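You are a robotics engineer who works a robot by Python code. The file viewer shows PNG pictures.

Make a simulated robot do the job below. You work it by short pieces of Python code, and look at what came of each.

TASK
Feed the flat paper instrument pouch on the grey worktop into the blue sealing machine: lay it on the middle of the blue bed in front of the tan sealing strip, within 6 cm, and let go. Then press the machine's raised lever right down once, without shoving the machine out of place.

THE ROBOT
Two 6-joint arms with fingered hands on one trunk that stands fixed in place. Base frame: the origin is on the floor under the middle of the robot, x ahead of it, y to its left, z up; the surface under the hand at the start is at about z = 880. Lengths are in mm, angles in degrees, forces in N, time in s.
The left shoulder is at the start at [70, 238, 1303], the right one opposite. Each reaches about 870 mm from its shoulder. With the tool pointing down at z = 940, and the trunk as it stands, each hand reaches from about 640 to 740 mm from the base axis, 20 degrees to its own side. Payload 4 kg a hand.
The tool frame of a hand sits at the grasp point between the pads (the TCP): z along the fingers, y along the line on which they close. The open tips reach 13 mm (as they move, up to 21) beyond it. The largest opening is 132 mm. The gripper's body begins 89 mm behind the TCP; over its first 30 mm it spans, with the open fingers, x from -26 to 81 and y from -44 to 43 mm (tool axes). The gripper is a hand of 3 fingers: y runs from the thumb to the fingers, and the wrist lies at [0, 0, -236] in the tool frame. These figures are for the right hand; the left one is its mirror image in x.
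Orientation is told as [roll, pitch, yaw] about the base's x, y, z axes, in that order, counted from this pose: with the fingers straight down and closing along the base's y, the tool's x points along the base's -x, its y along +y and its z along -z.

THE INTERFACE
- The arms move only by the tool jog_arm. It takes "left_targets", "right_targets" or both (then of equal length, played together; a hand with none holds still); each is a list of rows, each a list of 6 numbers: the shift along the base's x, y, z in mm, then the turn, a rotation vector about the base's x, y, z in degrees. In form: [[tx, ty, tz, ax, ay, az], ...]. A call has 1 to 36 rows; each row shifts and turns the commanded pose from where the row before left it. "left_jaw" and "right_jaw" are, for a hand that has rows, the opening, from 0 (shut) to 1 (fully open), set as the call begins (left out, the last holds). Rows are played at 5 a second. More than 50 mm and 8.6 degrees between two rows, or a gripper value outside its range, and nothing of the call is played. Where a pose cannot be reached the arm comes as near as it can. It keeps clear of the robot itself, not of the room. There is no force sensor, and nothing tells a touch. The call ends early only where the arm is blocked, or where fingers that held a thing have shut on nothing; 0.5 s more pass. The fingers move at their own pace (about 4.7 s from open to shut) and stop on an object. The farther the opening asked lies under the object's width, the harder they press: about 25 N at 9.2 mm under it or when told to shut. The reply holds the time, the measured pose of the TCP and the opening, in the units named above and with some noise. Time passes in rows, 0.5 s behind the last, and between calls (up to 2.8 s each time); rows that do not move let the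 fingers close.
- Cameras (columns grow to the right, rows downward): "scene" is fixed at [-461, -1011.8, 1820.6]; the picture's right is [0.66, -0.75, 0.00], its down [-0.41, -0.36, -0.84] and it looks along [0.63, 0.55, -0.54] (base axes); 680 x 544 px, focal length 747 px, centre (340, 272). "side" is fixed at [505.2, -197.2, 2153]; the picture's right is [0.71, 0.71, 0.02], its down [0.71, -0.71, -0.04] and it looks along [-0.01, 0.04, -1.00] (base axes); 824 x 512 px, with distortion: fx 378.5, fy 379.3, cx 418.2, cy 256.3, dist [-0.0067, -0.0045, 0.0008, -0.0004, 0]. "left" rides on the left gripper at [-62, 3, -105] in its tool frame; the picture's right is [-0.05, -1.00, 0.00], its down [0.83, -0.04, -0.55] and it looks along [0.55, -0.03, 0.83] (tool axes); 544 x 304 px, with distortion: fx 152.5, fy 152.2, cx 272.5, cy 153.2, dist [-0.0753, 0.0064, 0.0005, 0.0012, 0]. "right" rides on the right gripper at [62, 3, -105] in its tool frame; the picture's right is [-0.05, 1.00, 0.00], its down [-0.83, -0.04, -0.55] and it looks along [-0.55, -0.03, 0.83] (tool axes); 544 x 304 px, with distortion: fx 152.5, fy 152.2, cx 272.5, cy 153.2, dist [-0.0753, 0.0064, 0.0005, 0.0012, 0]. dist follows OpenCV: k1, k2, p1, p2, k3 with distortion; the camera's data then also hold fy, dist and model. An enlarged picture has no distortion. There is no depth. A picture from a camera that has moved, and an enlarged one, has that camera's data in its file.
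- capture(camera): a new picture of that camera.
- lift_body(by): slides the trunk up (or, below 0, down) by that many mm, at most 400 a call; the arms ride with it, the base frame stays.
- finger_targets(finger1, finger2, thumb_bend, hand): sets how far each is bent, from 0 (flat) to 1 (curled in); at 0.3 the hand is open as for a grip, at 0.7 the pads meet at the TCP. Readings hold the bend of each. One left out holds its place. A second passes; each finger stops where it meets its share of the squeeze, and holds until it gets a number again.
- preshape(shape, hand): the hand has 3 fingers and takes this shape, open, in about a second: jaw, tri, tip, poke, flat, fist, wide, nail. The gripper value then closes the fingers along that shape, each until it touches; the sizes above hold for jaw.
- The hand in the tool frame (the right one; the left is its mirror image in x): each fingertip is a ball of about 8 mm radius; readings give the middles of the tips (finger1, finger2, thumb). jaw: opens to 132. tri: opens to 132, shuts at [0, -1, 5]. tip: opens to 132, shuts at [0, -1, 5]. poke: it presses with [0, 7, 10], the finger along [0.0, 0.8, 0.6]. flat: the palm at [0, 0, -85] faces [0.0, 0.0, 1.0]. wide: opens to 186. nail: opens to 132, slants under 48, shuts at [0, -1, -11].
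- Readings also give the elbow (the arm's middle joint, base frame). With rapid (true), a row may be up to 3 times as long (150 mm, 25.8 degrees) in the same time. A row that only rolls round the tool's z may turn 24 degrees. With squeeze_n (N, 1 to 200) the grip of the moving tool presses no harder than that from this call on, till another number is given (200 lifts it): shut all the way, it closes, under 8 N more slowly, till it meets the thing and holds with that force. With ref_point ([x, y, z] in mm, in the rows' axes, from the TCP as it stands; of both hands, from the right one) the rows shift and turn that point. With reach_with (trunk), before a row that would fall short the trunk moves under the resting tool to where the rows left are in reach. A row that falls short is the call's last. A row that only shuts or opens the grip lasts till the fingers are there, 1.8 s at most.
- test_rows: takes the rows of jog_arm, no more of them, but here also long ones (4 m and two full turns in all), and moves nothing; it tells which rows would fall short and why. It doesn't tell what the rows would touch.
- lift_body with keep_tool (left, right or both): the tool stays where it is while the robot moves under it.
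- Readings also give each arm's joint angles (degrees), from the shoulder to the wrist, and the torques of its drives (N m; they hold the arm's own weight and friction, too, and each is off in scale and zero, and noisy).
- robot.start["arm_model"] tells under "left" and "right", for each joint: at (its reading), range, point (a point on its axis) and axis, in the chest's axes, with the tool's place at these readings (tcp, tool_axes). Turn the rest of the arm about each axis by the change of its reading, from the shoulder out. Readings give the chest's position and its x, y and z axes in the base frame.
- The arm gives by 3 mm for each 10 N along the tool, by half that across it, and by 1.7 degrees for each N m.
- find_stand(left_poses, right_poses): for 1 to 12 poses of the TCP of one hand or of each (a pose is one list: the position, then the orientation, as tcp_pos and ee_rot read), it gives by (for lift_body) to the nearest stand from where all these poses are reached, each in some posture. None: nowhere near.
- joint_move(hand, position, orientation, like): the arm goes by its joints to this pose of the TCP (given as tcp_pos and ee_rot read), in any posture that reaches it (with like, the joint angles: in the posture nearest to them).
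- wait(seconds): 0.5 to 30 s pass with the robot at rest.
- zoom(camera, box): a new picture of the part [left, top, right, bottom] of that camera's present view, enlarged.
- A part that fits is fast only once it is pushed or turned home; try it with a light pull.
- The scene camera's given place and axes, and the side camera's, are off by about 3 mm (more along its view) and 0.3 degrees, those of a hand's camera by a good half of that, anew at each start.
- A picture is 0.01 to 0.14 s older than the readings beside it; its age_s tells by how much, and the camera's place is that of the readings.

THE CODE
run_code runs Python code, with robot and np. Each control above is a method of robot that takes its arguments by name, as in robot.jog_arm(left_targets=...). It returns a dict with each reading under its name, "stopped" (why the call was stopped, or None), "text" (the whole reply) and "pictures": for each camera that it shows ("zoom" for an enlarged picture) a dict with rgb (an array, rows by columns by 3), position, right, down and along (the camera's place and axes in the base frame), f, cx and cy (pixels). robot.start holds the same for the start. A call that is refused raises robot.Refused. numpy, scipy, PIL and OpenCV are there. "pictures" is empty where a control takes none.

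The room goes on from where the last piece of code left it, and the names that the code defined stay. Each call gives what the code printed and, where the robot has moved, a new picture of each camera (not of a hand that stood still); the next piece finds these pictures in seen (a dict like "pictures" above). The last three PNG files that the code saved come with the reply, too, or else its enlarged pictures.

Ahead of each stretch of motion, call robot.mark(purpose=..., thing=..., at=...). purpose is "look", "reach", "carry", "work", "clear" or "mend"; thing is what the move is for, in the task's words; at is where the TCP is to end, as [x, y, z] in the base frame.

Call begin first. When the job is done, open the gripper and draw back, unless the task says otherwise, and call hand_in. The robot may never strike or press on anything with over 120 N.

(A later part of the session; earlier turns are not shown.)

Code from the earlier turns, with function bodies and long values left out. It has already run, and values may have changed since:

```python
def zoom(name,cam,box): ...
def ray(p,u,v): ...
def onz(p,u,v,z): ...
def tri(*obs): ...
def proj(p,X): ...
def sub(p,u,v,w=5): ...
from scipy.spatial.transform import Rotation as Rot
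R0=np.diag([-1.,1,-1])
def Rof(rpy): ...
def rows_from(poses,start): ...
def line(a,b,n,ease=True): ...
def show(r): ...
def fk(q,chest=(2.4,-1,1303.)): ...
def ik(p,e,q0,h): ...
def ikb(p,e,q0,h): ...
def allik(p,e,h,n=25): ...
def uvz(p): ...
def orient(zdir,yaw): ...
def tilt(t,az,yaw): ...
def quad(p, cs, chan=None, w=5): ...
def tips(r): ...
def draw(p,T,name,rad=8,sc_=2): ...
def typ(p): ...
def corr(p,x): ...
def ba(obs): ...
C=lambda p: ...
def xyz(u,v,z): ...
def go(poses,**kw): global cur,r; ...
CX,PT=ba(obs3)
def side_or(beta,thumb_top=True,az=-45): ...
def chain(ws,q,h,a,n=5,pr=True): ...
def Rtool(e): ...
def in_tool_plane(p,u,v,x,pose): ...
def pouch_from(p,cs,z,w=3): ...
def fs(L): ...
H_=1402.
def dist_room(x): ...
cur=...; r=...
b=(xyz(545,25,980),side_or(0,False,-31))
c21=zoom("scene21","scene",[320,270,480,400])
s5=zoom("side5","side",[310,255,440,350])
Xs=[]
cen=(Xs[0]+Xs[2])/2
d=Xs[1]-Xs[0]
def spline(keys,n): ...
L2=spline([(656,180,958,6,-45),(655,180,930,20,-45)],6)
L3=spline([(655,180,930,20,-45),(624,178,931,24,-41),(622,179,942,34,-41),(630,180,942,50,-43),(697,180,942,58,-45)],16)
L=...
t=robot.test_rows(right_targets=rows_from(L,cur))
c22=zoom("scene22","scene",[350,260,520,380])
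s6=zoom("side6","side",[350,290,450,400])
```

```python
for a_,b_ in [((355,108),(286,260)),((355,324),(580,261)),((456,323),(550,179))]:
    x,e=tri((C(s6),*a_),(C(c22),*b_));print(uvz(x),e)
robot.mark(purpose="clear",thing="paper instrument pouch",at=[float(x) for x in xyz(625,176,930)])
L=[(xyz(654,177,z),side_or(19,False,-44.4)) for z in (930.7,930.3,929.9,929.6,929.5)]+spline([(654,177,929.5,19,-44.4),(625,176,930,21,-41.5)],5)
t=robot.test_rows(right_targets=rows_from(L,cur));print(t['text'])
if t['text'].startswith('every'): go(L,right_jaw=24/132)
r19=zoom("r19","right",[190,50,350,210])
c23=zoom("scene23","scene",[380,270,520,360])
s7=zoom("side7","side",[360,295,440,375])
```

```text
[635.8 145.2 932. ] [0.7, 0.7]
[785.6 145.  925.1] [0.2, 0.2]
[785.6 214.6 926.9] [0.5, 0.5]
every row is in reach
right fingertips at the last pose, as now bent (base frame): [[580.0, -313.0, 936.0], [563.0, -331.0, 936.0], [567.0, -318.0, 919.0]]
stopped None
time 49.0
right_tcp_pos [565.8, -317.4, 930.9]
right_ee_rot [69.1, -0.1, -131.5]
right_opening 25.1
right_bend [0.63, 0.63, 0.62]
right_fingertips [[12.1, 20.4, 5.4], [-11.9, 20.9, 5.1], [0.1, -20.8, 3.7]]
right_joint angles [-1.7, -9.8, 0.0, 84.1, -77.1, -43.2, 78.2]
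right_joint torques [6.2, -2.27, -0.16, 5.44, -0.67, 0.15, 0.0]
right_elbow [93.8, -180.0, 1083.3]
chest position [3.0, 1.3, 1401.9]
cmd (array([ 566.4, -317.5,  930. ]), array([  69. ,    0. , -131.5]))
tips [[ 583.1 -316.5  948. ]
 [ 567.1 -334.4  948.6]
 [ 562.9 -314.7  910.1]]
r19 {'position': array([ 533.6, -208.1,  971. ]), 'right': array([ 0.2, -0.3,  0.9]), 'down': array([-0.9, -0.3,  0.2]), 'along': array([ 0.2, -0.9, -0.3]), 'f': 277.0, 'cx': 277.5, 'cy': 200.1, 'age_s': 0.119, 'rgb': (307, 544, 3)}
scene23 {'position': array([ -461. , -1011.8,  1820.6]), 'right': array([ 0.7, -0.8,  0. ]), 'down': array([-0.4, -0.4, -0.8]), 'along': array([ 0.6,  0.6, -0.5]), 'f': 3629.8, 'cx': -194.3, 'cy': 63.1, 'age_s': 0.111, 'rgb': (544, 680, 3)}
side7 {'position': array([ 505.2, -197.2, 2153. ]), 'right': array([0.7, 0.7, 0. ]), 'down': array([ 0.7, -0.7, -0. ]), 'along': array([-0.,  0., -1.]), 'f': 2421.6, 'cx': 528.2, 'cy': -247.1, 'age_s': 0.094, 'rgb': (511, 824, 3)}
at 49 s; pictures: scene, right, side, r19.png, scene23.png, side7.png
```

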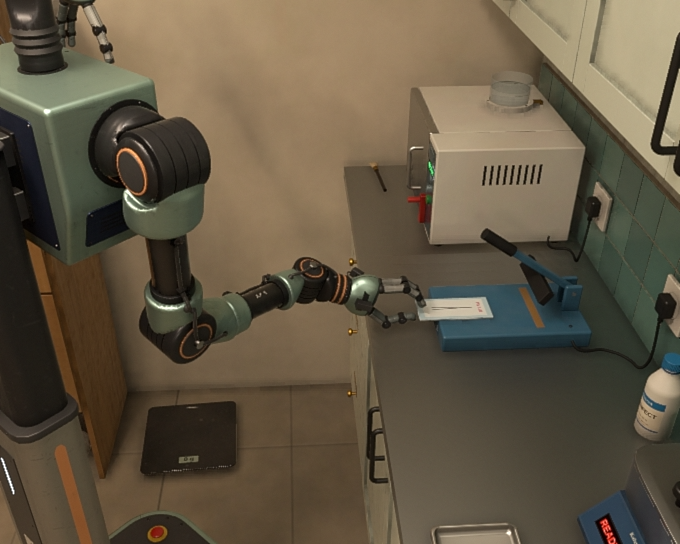

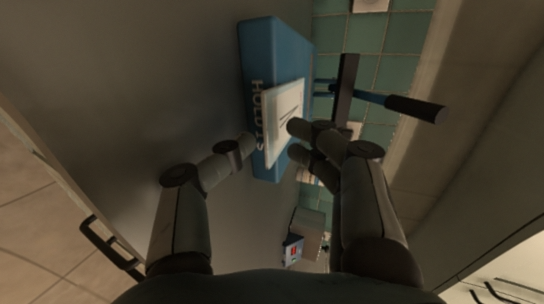

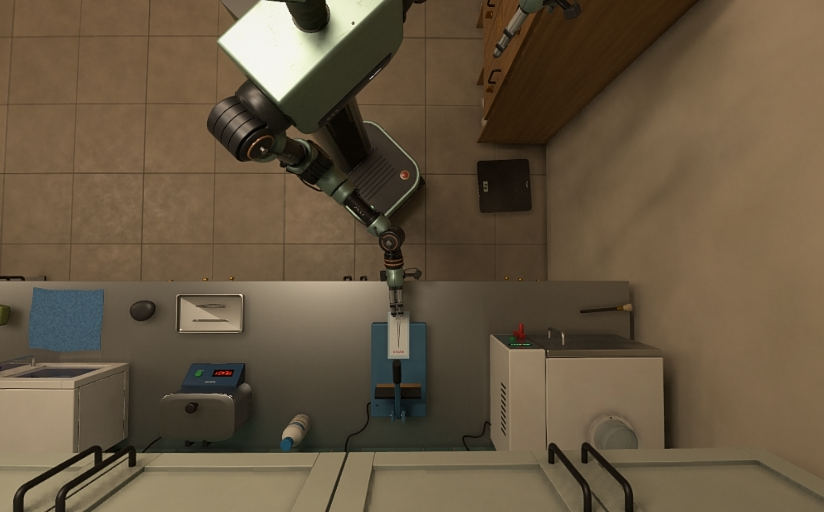

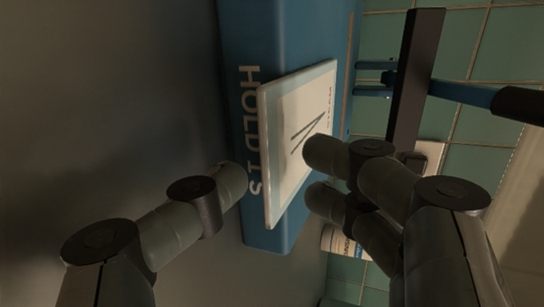

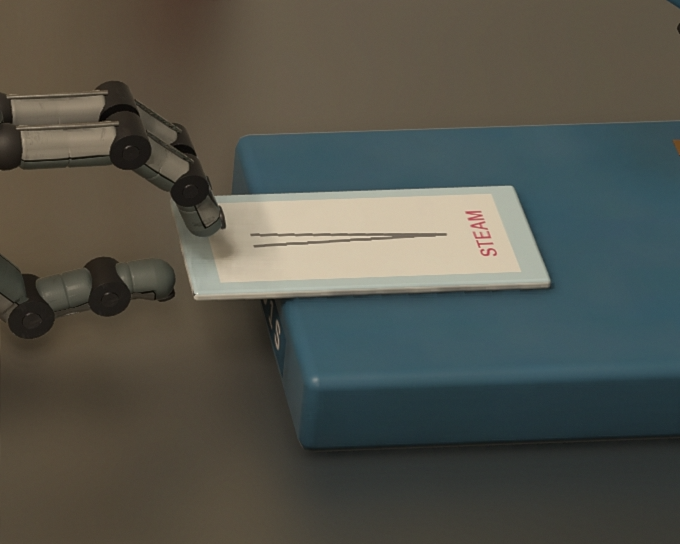

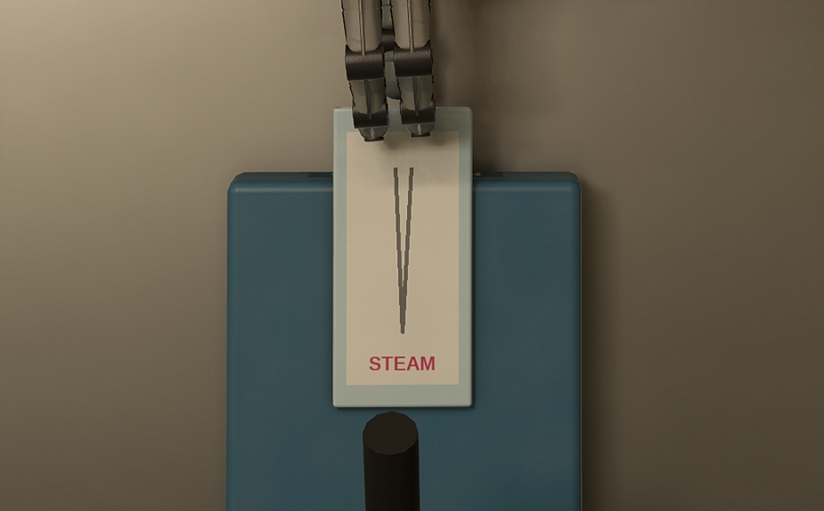

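```python
qs=quad(s7,[(458,131),(346,131),(346,385),(459,385)],w=3);qc=quad(c23,[(197,205),(221,283),(521,272),(493,194)],w=3)
r20=zoom("r20","right",[250,65,320,180])
for i in (1,2,3): print(uvz(tri((C(s7),*qs[i]),(C(c23),*qc[i]))[0]))
for o in [[(s7,333.5,107),(c23,195,294),(r19,270,229)],[(s7,471,106.5),(r19,262,86)],[(s7,471.5,406),(c23,513,185),(r19,337,59)],[(s7,333,406),(c23,551,283)]]:
    x,e=tri(*[(C(p),u,v) for p,u,v in o]);print(uvz(x),e)
print([uvz(t) for t in tips(r)])
draw(C(c23),tips(r),'o1.png');draw(C(r19),tips(r),'o2.png');draw(C(s7),tips(r),'o3.png',sc_=1)
```

```text
r20 {'position': array([ 533.6, -208.1,  971. ]), 'right': array([ 0.2, -0.3,  0.9]), 'down': array([-0.9, -0.3,  0.2]), 'along': array([ 0.2, -0.9, -0.3]), 'f': 395.3, 'cx': 238.5, 'cy': 237.0, 'age_s': 0.119, 'rgb': (307, 544, 3)}
[644.2 151.  927. ]
[770.9 151.1 927.1]
[770.8 207.5 927.4]
[631.8 143.9 925.3] [0.9, 1.4, 2.2]
[632.4 212.4 923.2] [1.6, 1.6]
[781.8 212.7 925.9] [1.6, 1.4, 2.6]
[782.  144.6 925.4] [0.1, 0.1]
[array([636.1, 188.5, 948. ]), array([637.4, 164.5, 948.6]), array([620.6, 175.5, 910.1])]
at 49 s; pictures: o1.png, o2.png, o3.png
```

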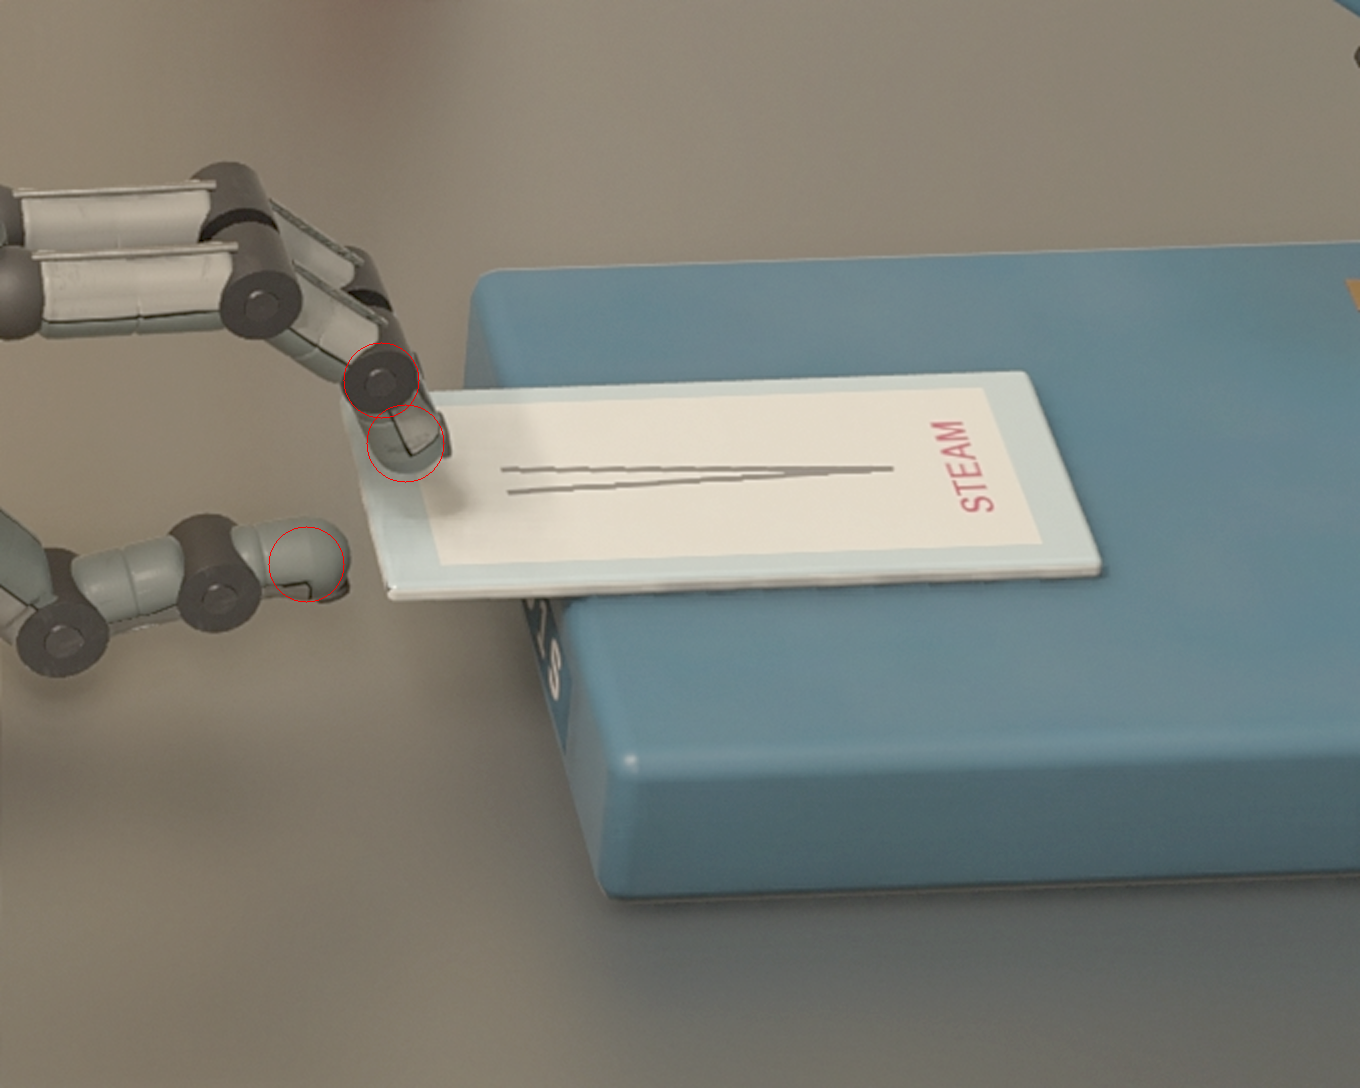

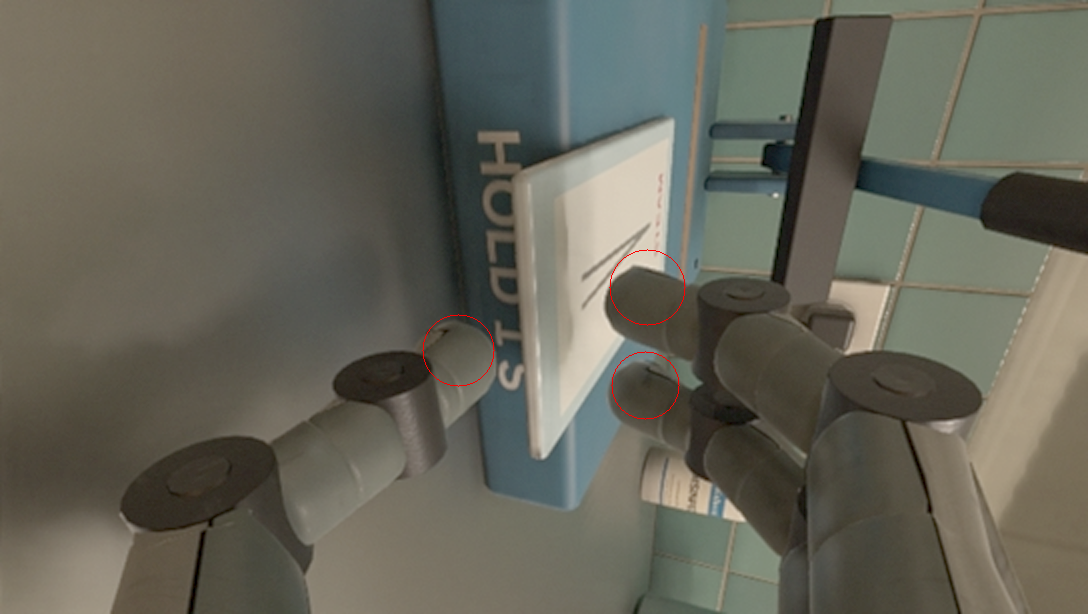

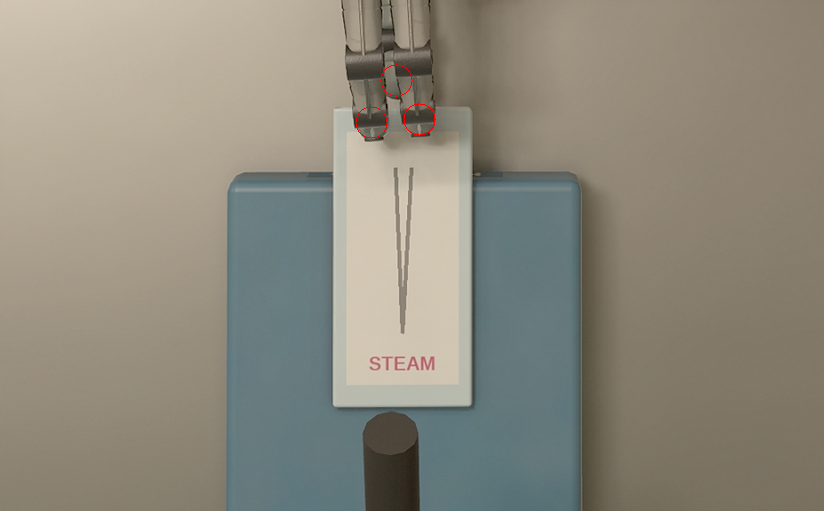

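```python
def via(L,off):
    return [(p-Rtool(e)@np.array(off),e) for p,e in L]
th=np.array([0,-20.8,3.8])
t0=uvz(cur[0]+Rtool(cur[1])@th);print(t0)
L=via(spline([(*t0,21,-41.5),(616,177.5,921,40,-42),(619,178.7,927.5,54,-44),(645,178.7,929.8,58,-45),(691,178.7,930.4,60,-45)],20),th)
for p,e in L: print(uvz(p+Rtool(e)@th),e)
t=robot.test_rows(right_targets=rows_from(L,cur));print(t['text'])
if t['text'].startswith('every'):
    robot.mark(purpose="carry",thing="paper instrument pouch",at=[float(x) for x in L[-1][0]])
    go(L)
print([uvz(t) for t in tips(r)])
r21=zoom("r21","right",[170,30,480,230])
c24=zoom("scene24","scene",[410,210,610,370])
s8=zoom("side8","side",[350,300,450,430])
```

```text
[621.1 175.8 909.2]
[620.9 175.8 909.5] [  68.6    0.  -131.5]
[620.3 175.9 910.3] [  67.4    0.  -131.5]
[619.4 176.1 911.6] [  65.5    0.  -131.5]
[618.4 176.3 913.3] [  63.     0.  -131.6]
[617.4 176.6 915.2] [  60.     0.  -131.6]
[616.6 176.9 917.3] [  56.6    0.  -131.7]
[616.1 177.2 919.5] [  52.8    0.  -131.9]
[616.  177.6 921.6] [  48.7    0.  -132.1]
[616.5 178.1 923.8] [  44.     0.  -132.6]
[617.5 178.5 925.9] [  39.4    0.  -133.3]
[619.  178.7 927.5] [  36.    0. -134.]
[627.6 178.7 928.8] [  33.8    0.  -134.6]
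[641.5 178.7 929.7] [  32.3    0.  -135. ]
[652.8 178.7 930. ] [  31.5    0.  -135. ]
[663.  178.7 930.2] [  30.8    0.  -135. ]
[672.2 178.7 930.3] [  30.4    0.  -135. ]
[679.9 178.7 930.4] [  30.1    0.  -135. ]
[685.8 178.7 930.4] [  30.    0. -135.]
[689.7 178.7 930.4] [  30.    0. -135.]
[691.  178.7 930.4] [  30.    0. -135.]
every row is in reach
right fingertips at the last pose, as now bent (base frame): [[649.0, -379.0, 950.0], [632.0, -396.0, 950.0], [615.0, -362.0, 930.0]]
stopped None
time 53.5
right_tcp_pos [624.6, -369.4, 943.3]
right_ee_rot [29.2, -0.1, -135.1]
right_opening 23.6
right_bend [0.63, 0.63, 0.63]
right_fingertips [[12.1, 20.4, 5.4], [-11.9, 20.9, 5.1], [-0.1, -22.8, 4.8]]
right_joint angles [24.0, 6.9, 0.0, 76.1, -13.6, -78.7, 43.5]
right_joint torques [14.13, 5.96, -0.52, 5.68, -1.61, 1.49, -0.04]
right_elbow [227.4, -275.2, 1126.0]
chest position [1.6, 1.7, 1401.7]
cmd (array([ 626.4, -373.6,  944.1]), array([  30.,    0., -135.]))
tips [[ 647.6 -375.3  948.5]
 [ 630.8 -392.5  949.1]
 [ 612.1 -357.1  928. ]]
[array([723.3, 192.5, 948.5]), array([723.6, 168.5, 949.1]), array([685.3, 180.4, 928. ])]
r21 {'position': array([ 632.5, -291.7, 1037.6]), 'right': array([ 0.6, -0.7,  0.5]), 'down': array([-0.8, -0.4,  0.5]), 'along': array([-0.1, -0.7, -0.7]), 'f': 191.4, 'cx': 182.5, 'cy': 192.0, 'age_s': 0.104, 'rgb': (307, 544, 3)}
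scene24 {'position': array([ -461. , -1011.8,  1820.6]), 'right': array([ 0.7, -0.8,  0. ]), 'down': array([-0.4, -0.4, -0.8]), 'along': array([ 0.6,  0.6, -0.5]), 'f': 2540.9, 'cx': -238.0, 'cy': 210.8, 'age_s': 0.095, 'rgb': (544, 680, 3)}
side8 {'position': array([ 505.2, -197.2, 2153. ]), 'right': array([0.7, 0.7, 0. ]), 'down': array([ 0.7, -0.7, -0. ]), 'along': array([-0.,  0., -1.]), 'f': 1489.3, 'cx': 483.4, 'cy': -171.6, 'age_s': 0.112, 'rgb': (511, 824, 3)}
at 53 s; pictures: scene, right, side, r21.png, scene24.png, side8.png
```

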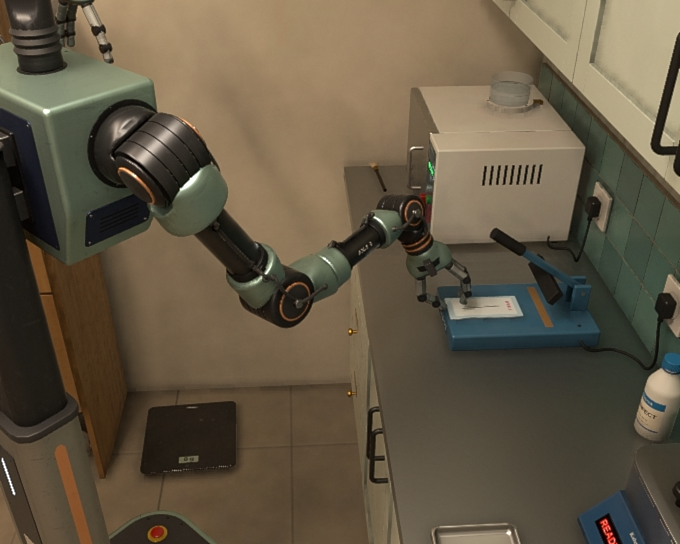

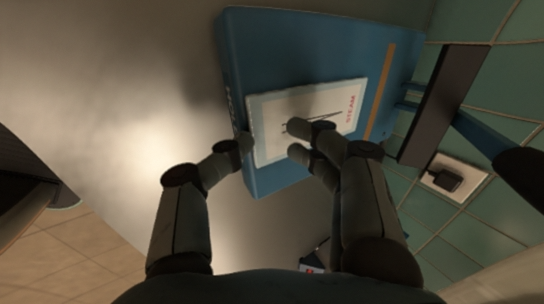

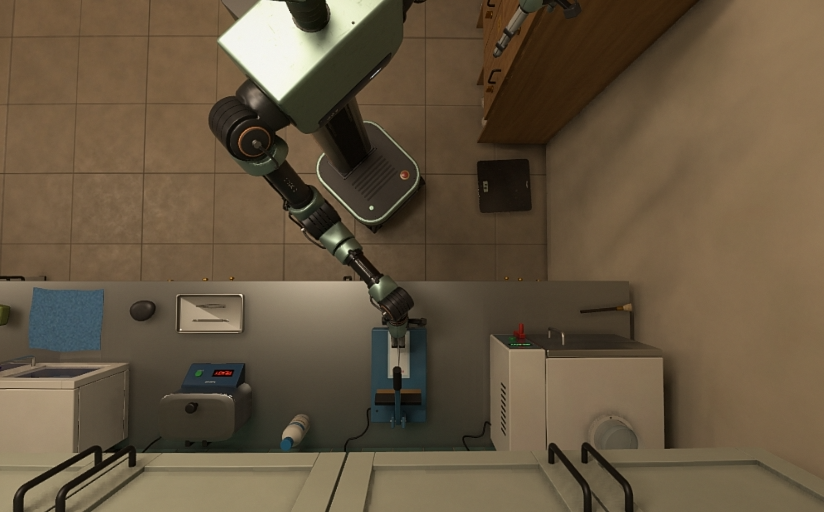

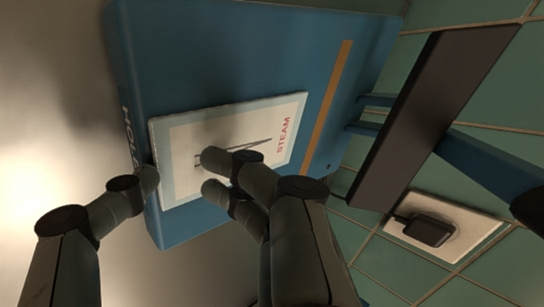

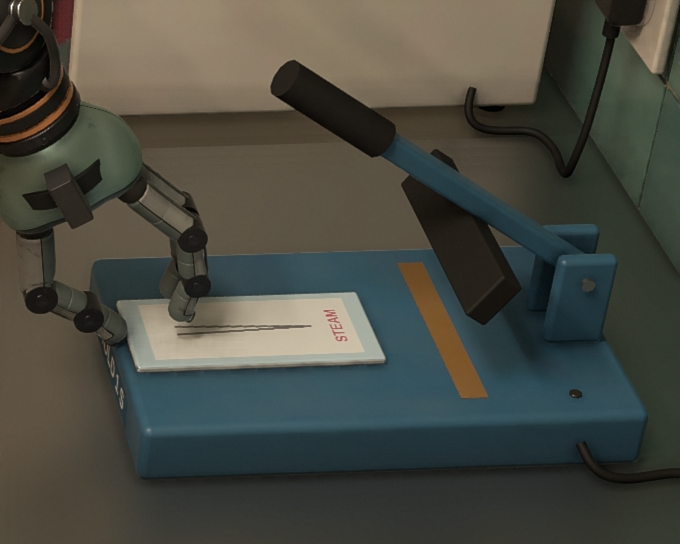

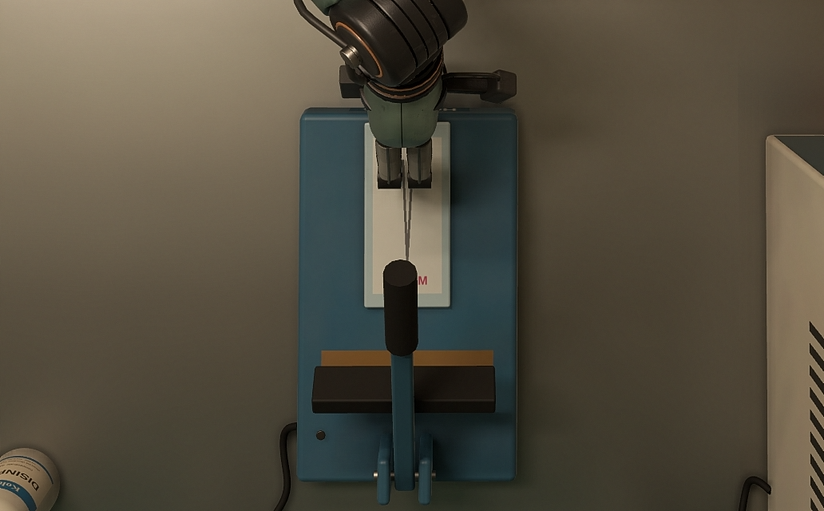

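```python
for n,o in [('led',[(s8,320.5,435.5),(c24,575.5,393.5)]),('pivL',[(s8,375,475.5),(c24,589,285)]),('sFL',[(s8,321,351),(c24,461,398)]),('sFR',[(s8,493,350),(c24,398,263)]),('tip',[(s8,400.5,273),(c24,285,78)])]:
    x,e=tri(*[(C(p),u,v) for p,u,v in o]);print(n,uvz(x),'was',uvz(PT[n]),e)
for o in [[(s8,364.5,122),(c24,137,368)],[(s8,364,307),(c24,385,360)],[(s8,450,307),(c24,356,292)]]:
    x,e=tri(*[(C(p),u,v) for p,u,v in o]);print('pouch',uvz(x),e)
r22=zoom("r22","right",[220,115,285,170])
c25=zoom("scene25","scene",[420,285,485,335])
```

```text
led [947.9 110.  923. ] was [929.9 109.9 922.6] [0.1, 0.1]
pivL [963.3 156.5 967.5] was [945.  156.7 967.1] [0.3, 0.3]
sFL [879.8 110.2 922.6] was [862.1 109.2 923.5] [0.3, 0.3]
sFR [880.7 250.4 922.7] was [862.5 249.1 923.6] [0.4, 0.4]
tip [ 770.8  181.1 1101.4] was [ 752.7  180.4 1100.7] [0.2, 0.2]
pouch [694.1 145.4 926.2] [0.0, 0.0]
pouch [843.7 145.3 925.8] [0.2, 0.2]
pouch [844.3 215.3 926.4] [0.0, 0.0]
r22 {'position': array([ 632.5, -291.7, 1037.6]), 'right': array([ 0.6, -0.7,  0.5]), 'down': array([-0.8, -0.4,  0.5]), 'along': array([-0.1, -0.7, -0.7]), 'f': 838.8, 'cx': 384.0, 'cy': 213.7, 'age_s': 0.104, 'rgb': (307, 544, 3)}
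scene25 {'position': array([ -461. , -1011.8,  1820.6]), 'right': array([ 0.7, -0.8,  0. ]), 'down': array([-0.4, -0.4, -0.8]), 'along': array([ 0.6,  0.6, -0.5]), 'f': 7818.1, 'cx': -836.9, 'cy': -125.5, 'age_s': 0.095, 'rgb': (544, 680, 3)}
at 53 s; pictures: r22.png, scene25.png
```

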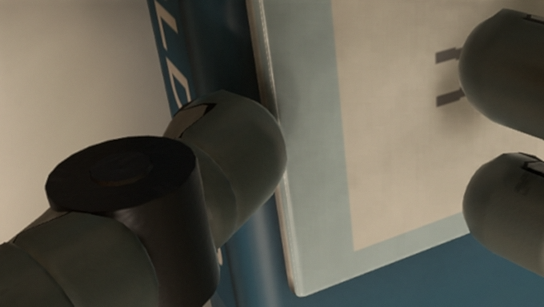

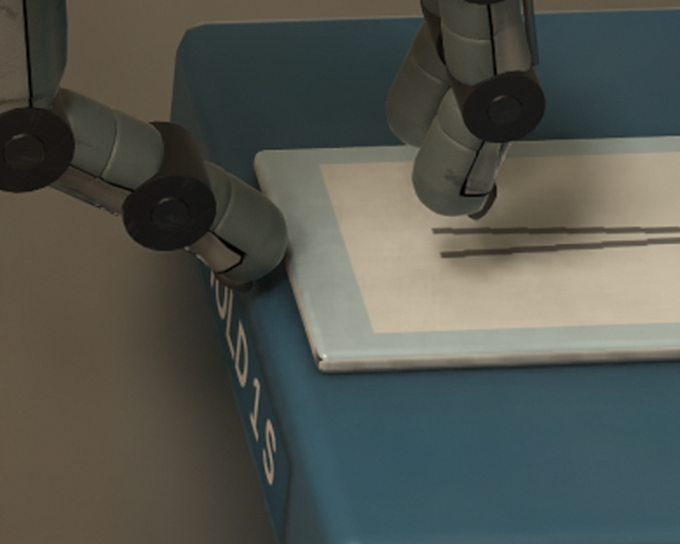

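```python
e60=side_or(60,False,-45)
L=via([(xyz(u,178.9,z),e60) for u,z in [(686,930.4),(682,931.5),(681,934),(684,935.2),(689,935.2),(693,935.2)]],th)
robot.mark(purpose="mend",thing="paper instrument pouch",at=[float(x) for x in L[-1][0]])
go(L)
print([uvz(t) for t in tips(r)])
r22=zoom("r22","right",[220,115,285,170])
c25=zoom("scene25","scene",[420,285,485,335])
```

```text
stopped None
time 55.0
right_tcp_pos [626.8, -375.6, 948.7]
right_ee_rot [30.0, -0.3, -134.9]
right_opening 24.5
right_bend [0.63, 0.63, 0.63]
right_fingertips [[12.1, 20.4, 5.4], [-11.9, 20.9, 5.1], [0.3, -21.6, 4.0]]
right_joint angles [24.1, 7.3, 0.0, 76.7, -13.8, -78.8, 43.3]
right_joint torques [12.24, 2.71, -0.56, 5.0, -0.24, 0.19, -0.05]
right_elbow [228.7, -278.1, 1125.1]
chest position [2.8, 0.5, 1402.6]
cmd (array([ 627.9, -374.9,  948.9]), array([  30.,    0., -135.]))
tips [[ 649.8 -381.4  954.2]
 [ 633.  -398.6  954.8]
 [ 615.1 -363.6  934.4]]
[array([729.1, 189.8, 954.2]), array([729.5, 165.8, 954.8]), array([692.1, 177.8, 934.4])]
r22 {'position': array([ 635.8, -297.8, 1040.6]), 'right': array([ 0.6, -0.6,  0.5]), 'down': array([-0.8, -0.4,  0.5]), 'along': array([-0.1, -0.7, -0.7]), 'f': 838.8, 'cx': 384.0, 'cy': 213.7, 'age_s': 0.121, 'rgb': (307, 544, 3)}
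scene25 {'position': array([ -461. , -1011.8,  1820.6]), 'right': array([ 0.7, -0.8,  0. ]), 'down': array([-0.4, -0.4, -0.8]), 'along': array([ 0.6,  0.6, -0.5]), 'f': 7818.1, 'cx': -836.9, 'cy': -125.5, 'age_s': 0.112, 'rgb': (544, 680, 3)}
at 55 s; pictures: scene, right, side, r22.png, scene25.png
```

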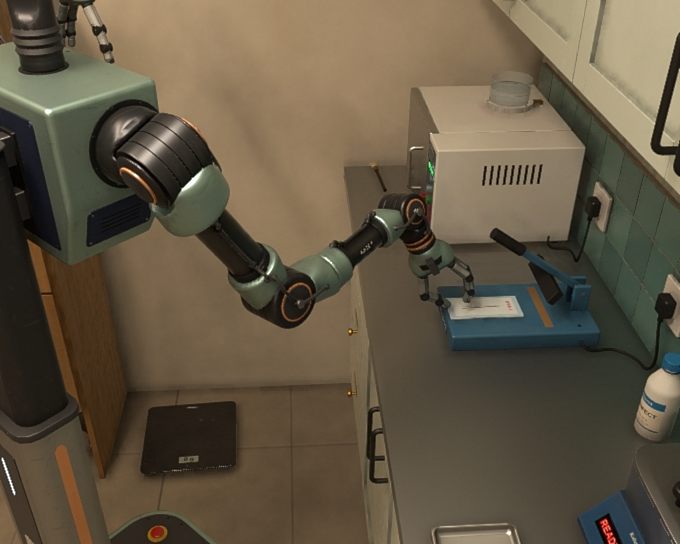

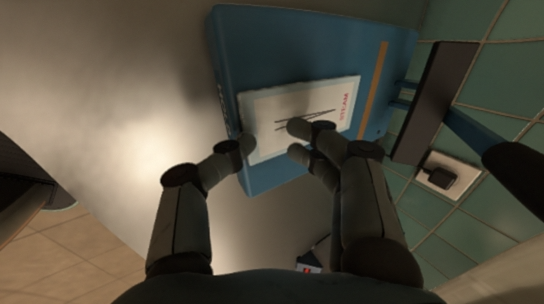

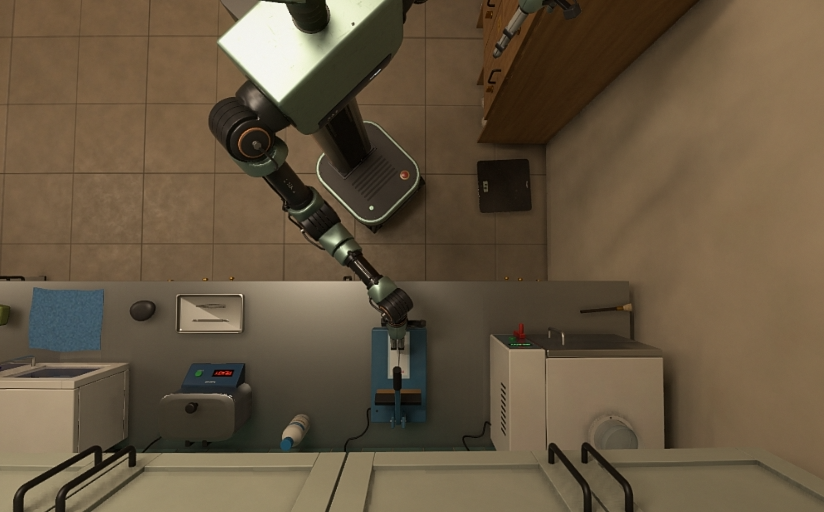

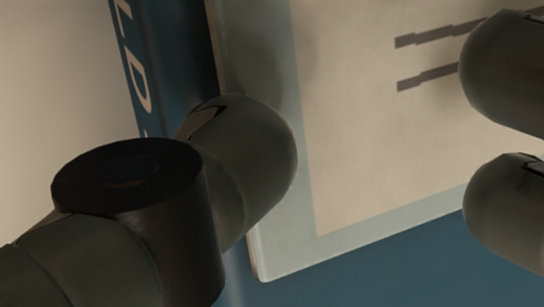

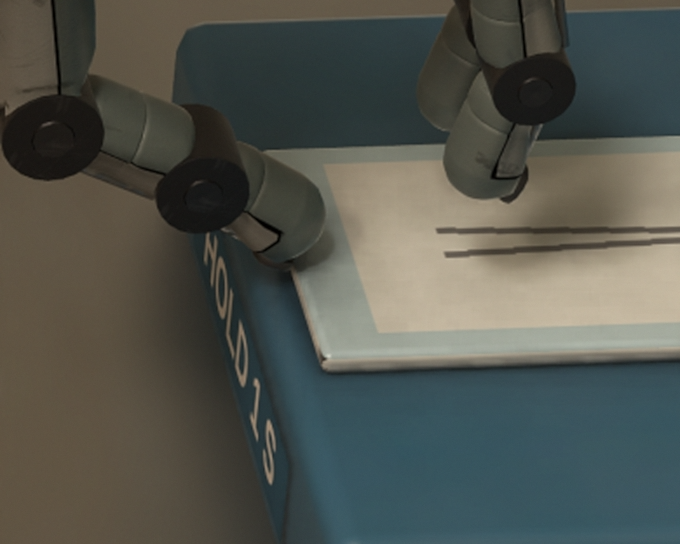

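```python
L=via([(xyz(u,179.6,935.0),e60) for u in (695,698,702,707,712,717,721,723)],th)
robot.mark(purpose="carry",thing="paper instrument pouch",at=[float(x) for x in L[-1][0]])
go(L[:3])
if r['right_joint torques'][5]<0.7: go(L[3:])
c26=zoom("scene26","scene",[410,210,610,370])
s9=zoom("side9","side",[350,300,450,430])
```

```text
stopped None
time 55.9
right_tcp_pos [635.1, -380.4, 948.0]
right_ee_rot [29.9, -0.2, -134.9]
right_opening 24.5
right_bend [0.63, 0.63, 0.63]
right_fingertips [[12.1, 20.4, 5.4], [-11.9, 20.9, 5.1], [0.3, -21.6, 4.0]]
right_joint angles [25.6, 7.9, 0.0, 74.3, -13.3, -77.9, 43.2]
right_joint torques [12.23, 2.77, -0.34, 5.23, -0.22, 0.29, -0.03]
right_elbow [235.2, -279.4, 1128.3]
chest position [2.8, 0.6, 1402.6]
cmd (array([ 634.8, -380.8,  948.7]), array([  30.,    0., -135.]))
tips [[ 658.1 -386.2  953.4]
 [ 641.3 -403.4  954. ]
 [ 623.4 -368.4  933.8]]
stopped None
time 57.3
right_tcp_pos [649.1, -395.4, 947.8]
right_ee_rot [30.1, -0.2, -135.0]
right_opening 24.5
right_bend [0.63, 0.63, 0.63]
right_fingertips [[12.1, 20.4, 5.4], [-11.9, 20.9, 5.1], [0.3, -21.6, 4.0]]
right_joint angles [28.7, 9.2, 0.0, 69.1, -12.0, -75.7, 42.8]
right_joint torques [13.13, 2.37, -0.67, 5.04, -0.42, 0.3, -0.03]
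right_elbow [245.6, -288.2, 1139.9]
chest position [2.9, 0.6, 1402.6]
cmd (array([ 649.6, -395.6,  948.7]), array([  30.,    0., -135.]))
tips [[ 672.1 -401.2  953.3]
 [ 655.3 -418.4  953.9]
 [ 637.5 -383.4  933.5]]
scene26 {'position': array([ -461. , -1011.8,  1820.6]), 'right': array([ 0.7, -0.8,  0. ]), 'down': array([-0.4, -0.4, -0.8]), 'along': array([ 0.6,  0.6, -0.5]), 'f': 2540.9, 'cx': -238.0, 'cy': 210.8, 'age_s': 0.113, 'rgb': (544, 680, 3)}
side9 {'position': array([ 505.2, -197.2, 2153. ]), 'right': array([0.7, 0.7, 0. ]), 'down': array([ 0.7, -0.7, -0. ]), 'along': array([-0.,  0., -1.]), 'f': 1489.3, 'cx': 483.4, 'cy': -171.6, 'age_s': 0.096, 'rgb': (511, 824, 3)}
at 57 s; pictures: scene, right, side, scene26.png, side9.png
```

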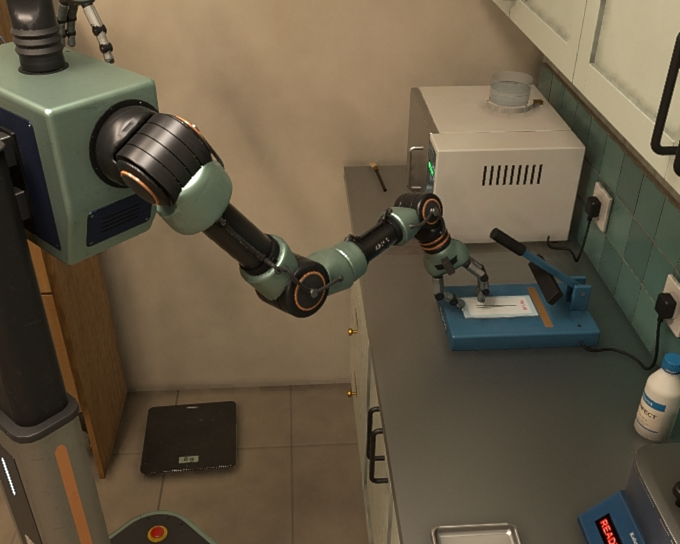

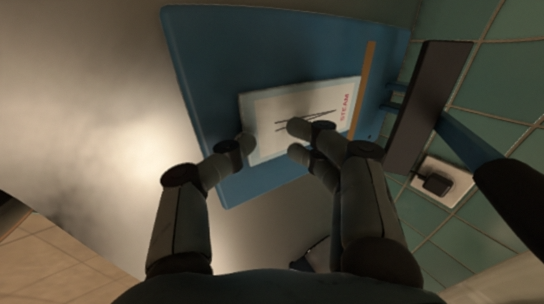

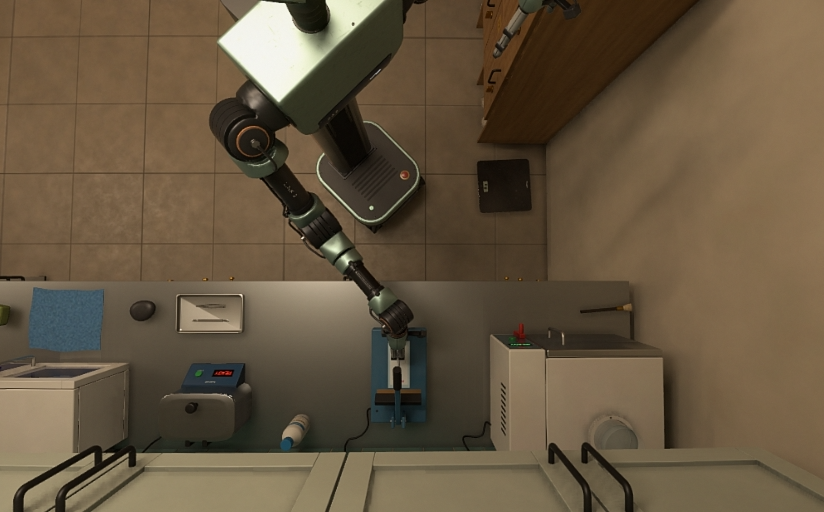

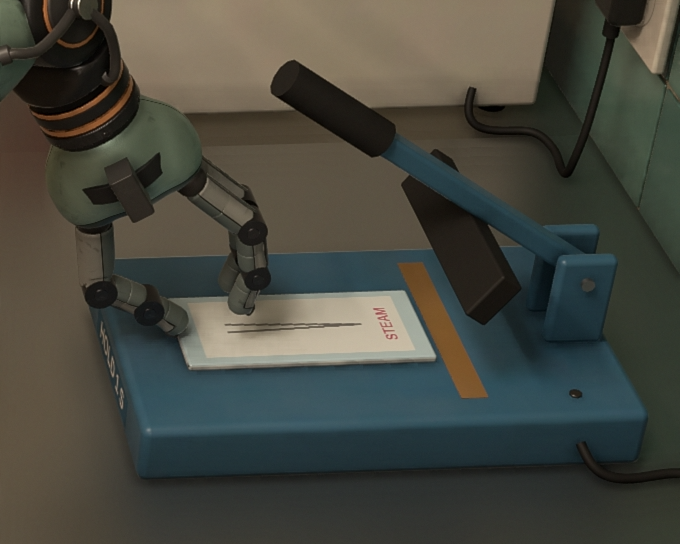

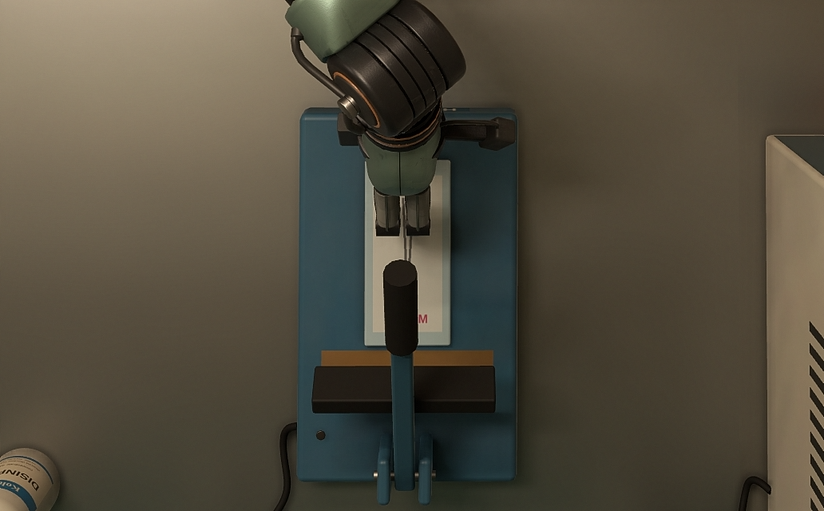

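```python
from scipy.interpolate import PchipInterpolator
def lev_or(beta,roll=90):
    R=Rtool(side_or(beta,False,-45))@Rot.from_euler('z',roll,degrees=True).as_matrix()
    return Rot.from_matrix(R@R0).as_euler('xyz',degrees=True)
print(Rtool(lev_or(60))[:,0],lev_or(60),lev_or(25))
PIV=np.array([963.3,181.,967.3]);TH0=34.8;RG=212
def on_lever(th,rr,piv): return xyz(piv[0]-rr*np.cos(np.radians(th)),piv[1],piv[2]+rr*np.sin(np.radians(th)))
G=uvz(on_lever(TH0,RG,PIV));print(G)
c0=uvz(cur[0])
K=np.array([(*c0,60,0),(730,180,961,60,2),(700,180,1015,60,22),(702,180.5,1080,60,60),(738,181,1113,60,87),(765,181,1107,60,90),(*G,60,90)],float)
dd=np.linalg.norm(np.diff(K,axis=0)*[1,1,1,2,2],axis=1);s=np.r_[0,np.cumsum(dd)];s/=s[-1];f=PchipInterpolator(s,K)
L=[]
for i in range(1,23):
    t=i/22;k=f(0.35*(1-(1-t)**2)*0.6+(1-0.21)*t*t*(3-2*t));L.append((xyz(*k[:3]),lev_or(k[3],k[4])))
SP=[([x,y,z],rr) for x in(12,-12) for y,z,rr in[(36,5,11),(47,-17,11),(55,-50,12),(35,-88,12)]]+[([0,-y,z],rr) for y,z,rr in[(37,4,11),(47,-17,11),(55,-50,13),(35,-88,13)]]+[([0,20,-112],29),([0,-20,-112],29),([0,0,-160],33),([0,0,-236],55),([70,3,-108],20),([45,3,-112],12),([-38,0,-112],20)]
LV=np.array([on_lever(TH0,x,PIV) for x in np.arange(0,236,4)])
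for p,e in L:
    R=Rtool(e);print(uvz(p),round(min(np.linalg.norm(LV-(p+R@np.array(c)),axis=1).min()-rr-13 for c,rr in SP)),end=' | ')
PIV2=PIV-[18,0,0]
arc=[(on_lever(t,RG,PIV2),lev_or(60-TH0+t)) for t in np.linspace(TH0,-4,6)]
print(robot.test_rows(right_targets=rows_from(L+arc,cur))['text'])
print(np.abs(np.array(rows_from(L,cur))).max(0),[round(np.linalg.norm(x[3:]),1) for x in rows_from(L,cur)])
for b in (L[-1],arc[-1]): print(ikb(*b,[30,8,0,75,-20,-80,130],H_))
```

```text
[ 0.6 -0.6  0.5] [ -0.  30. 135.] [  0.  65. 135.]
[ 789.2  181.  1088.3]
[734.6 179.8 954.6] 44 | [729.1 180.  962.4] 42 | [722.5 180.  971.7] 37 | [714.6 180.  982.5] 32 | [706.8 180.  994.4] 29 | [ 701.2  180.  1007.1] 28 | [ 700.   180.  1020.1] 27 | [ 700.1  180.1 1033.8] 28 | [ 700.4  180.2 1047.6] 26 | [ 700.9  180.3 1061. ] 28 | [ 701.5  180.4 1073.4] 27 | [ 703.   180.6 1084.6] 28 | [ 709.7  180.7 1096.4] 27 | [ 720.2  180.9 1106.4] 25 | [ 732.1  181.  1112.2] 22 | [ 744.2  181.  1112.4] 17 | [ 759.1  181.  1108.9] 14 | [ 770.3  181.  1104.6] 13 | [ 778.7  181.  1098.8] 13 | [ 784.5  181.  1093.4] 13 | [ 788.   181.  1089.6] 13 | [ 789.2  181.  1088.3] 13 | every row is in reach
right fingertips at the last pose, as now bent (base frame): [[639.0, -411.0, 962.0], [633.0, -405.0, 940.0], [664.0, -378.0, 951.0]]
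[10.5 10.5 13.8  3.   3.   7.4] [np.float64(0.8), np.float64(1.5), np.float64(2.4), np.float64(3.6), np.float64(4.6), np.float64(5.5), np.float64(6.0), np.float64(6.9), np.float64(7.8), np.float64(8.2), np.float64(8.1), np.float64(7.8), np.float64(8.5), np.float64(7.9), np.float64(5.6), np.float64(2.9), np.float64(1.6), np.float64(0.2), np.float64(0.0), np.float64(0.0), np.float64(0.0), np.float64(0.0)]
(array([ 42.5,  13.8,   0. ,  70.6,  -7.7, -89.8, 126.1]), np.float64(1.0030827611493057e-12))
(array([ 14.5,  -0.4,   0. ,  69.6, -66.5, -46.3, 167.3]), np.float64(5.241962045557086e-13))
at 57 s; pictures: scene, side
```

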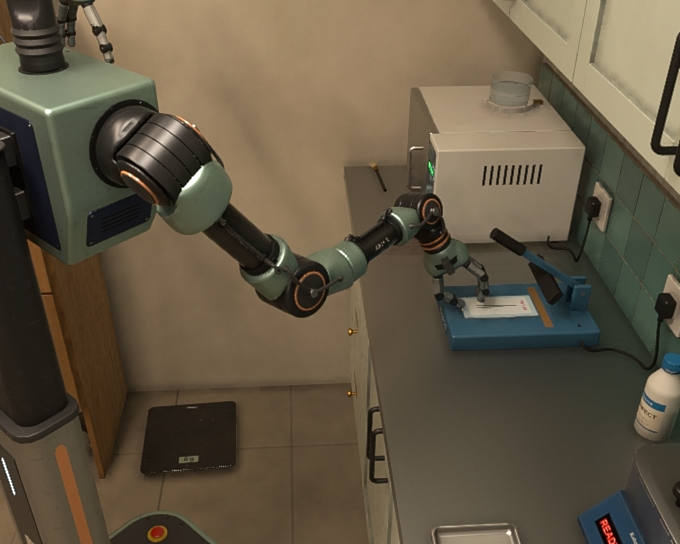

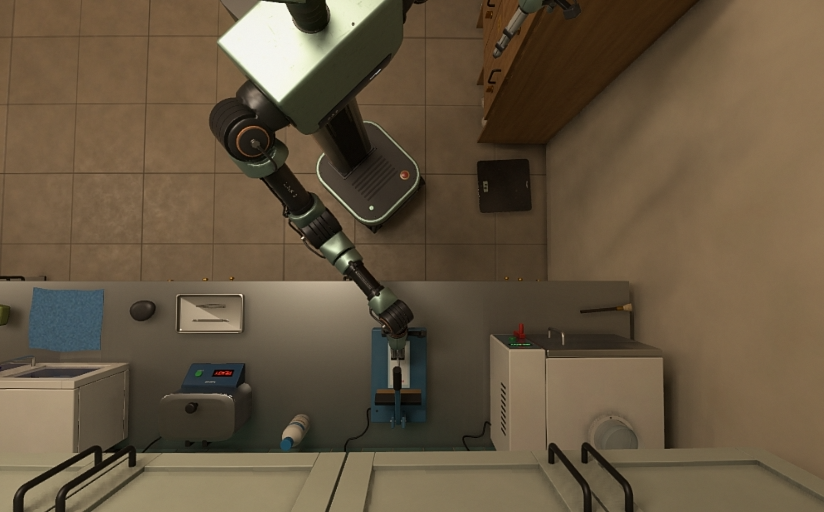

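```python
RG=207;OFF=np.array([0,0,4.5])
def grip_pose(th,piv,rr=None):
    e=lev_or(60-TH0+th);return (on_lever(th,RG if rr is None else rr,piv)-Rtool(e)@OFF,e)
G=uvz(grip_pose(TH0,PIV)[0]);K[-1,:3]=G
dd=np.linalg.norm(np.diff(K,axis=0)*[1,1,1,2,2],axis=1);s=np.r_[0,np.cumsum(dd)];s/=s[-1];f=PchipInterpolator(s,K)
L=[]
for i in range(1,24):
    t=i/23;k=f(0.21*(1-(1-t)**2)+0.79*t*t*(3-2*t));L.append((xyz(*k[:3]),lev_or(k[3],k[4])))
robot.mark(purpose="reach",thing="raised lever",at=[float(x) for x in L[-1][0]])
go(L,right_jaw=50/132)
print([uvz(t) for t in tips(r)]);tq0=np.array(r['right_joint torques'])
r23=zoom("r23","right",[190,60,360,230])
c27=zoom("scene27","scene",[440,180,610,340])
s10=zoom("side10","side",[360,335,440,430])
```

```text
stopped None
time 62.7
right_tcp_pos [688.0, -431.5, 1088.5]
right_ee_rot [0.2, 30.0, 135.0]
right_opening 49.7
right_bend [0.55, 0.55, 0.55]
right_fingertips [[12.1, 32.1, 4.9], [-12.0, 33.2, 5.2], [-0.3, -33.9, 4.2]]
right_joint angles [42.8, 14.0, 0.0, 70.7, -7.4, -90.1, 126.0]
right_joint torques [14.27, 2.67, -0.57, 5.21, -0.29, 0.26, -0.06]
right_elbow [302.2, -311.9, 1196.5]
chest position [3.1, 0.4, 1402.6]
cmd (array([ 687.4, -431.4, 1089.3]), array([ -0.,  30., 135.]))
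tips [[ 674.4 -463.3 1090.4]
 [ 659.  -449.4 1078.1]
 [ 713.3 -408.9 1084.6]]
[array([ 804.5,  149.3, 1090.4]), array([ 783.8,  148.2, 1078.1]), array([ 793.5,  215.3, 1084.6])]
r23 {'position': array([ 685.3, -433.7, 1211.6]), 'right': array([-0.7, -0.7, -0. ]), 'down': array([-0.7,  0.7,  0.1]), 'along': array([-0. ,  0.1, -1. ]), 'f': 261.4, 'cx': 267.7, 'cy': 169.3, 'age_s': 0.122, 'rgb': (307, 544, 3)}
scene27 {'position': array([ -461. , -1011.8,  1820.6]), 'right': array([ 0.7, -0.8,  0. ]), 'down': array([-0.4, -0.4, -0.8]), 'along': array([ 0.6,  0.6, -0.5]), 'f': 2540.9, 'cx': -289.0, 'cy': 312.8, 'age_s': 0.114, 'rgb': (544, 680, 3)}
side10 {'position': array([ 505.2, -197.2, 2153. ]), 'right': array([0.7, 0.7, 0. ]), 'down': array([ 0.7, -0.7, -0. ]), 'along': array([-0.,  0., -1.]), 'f': 2039.2, 'cx': 509.9, 'cy': -423.3, 'age_s': 0.097, 'rgb': (511, 824, 3)}
at 63 s; pictures: scene, right, side, r23.png, scene27.png, side10.png
```

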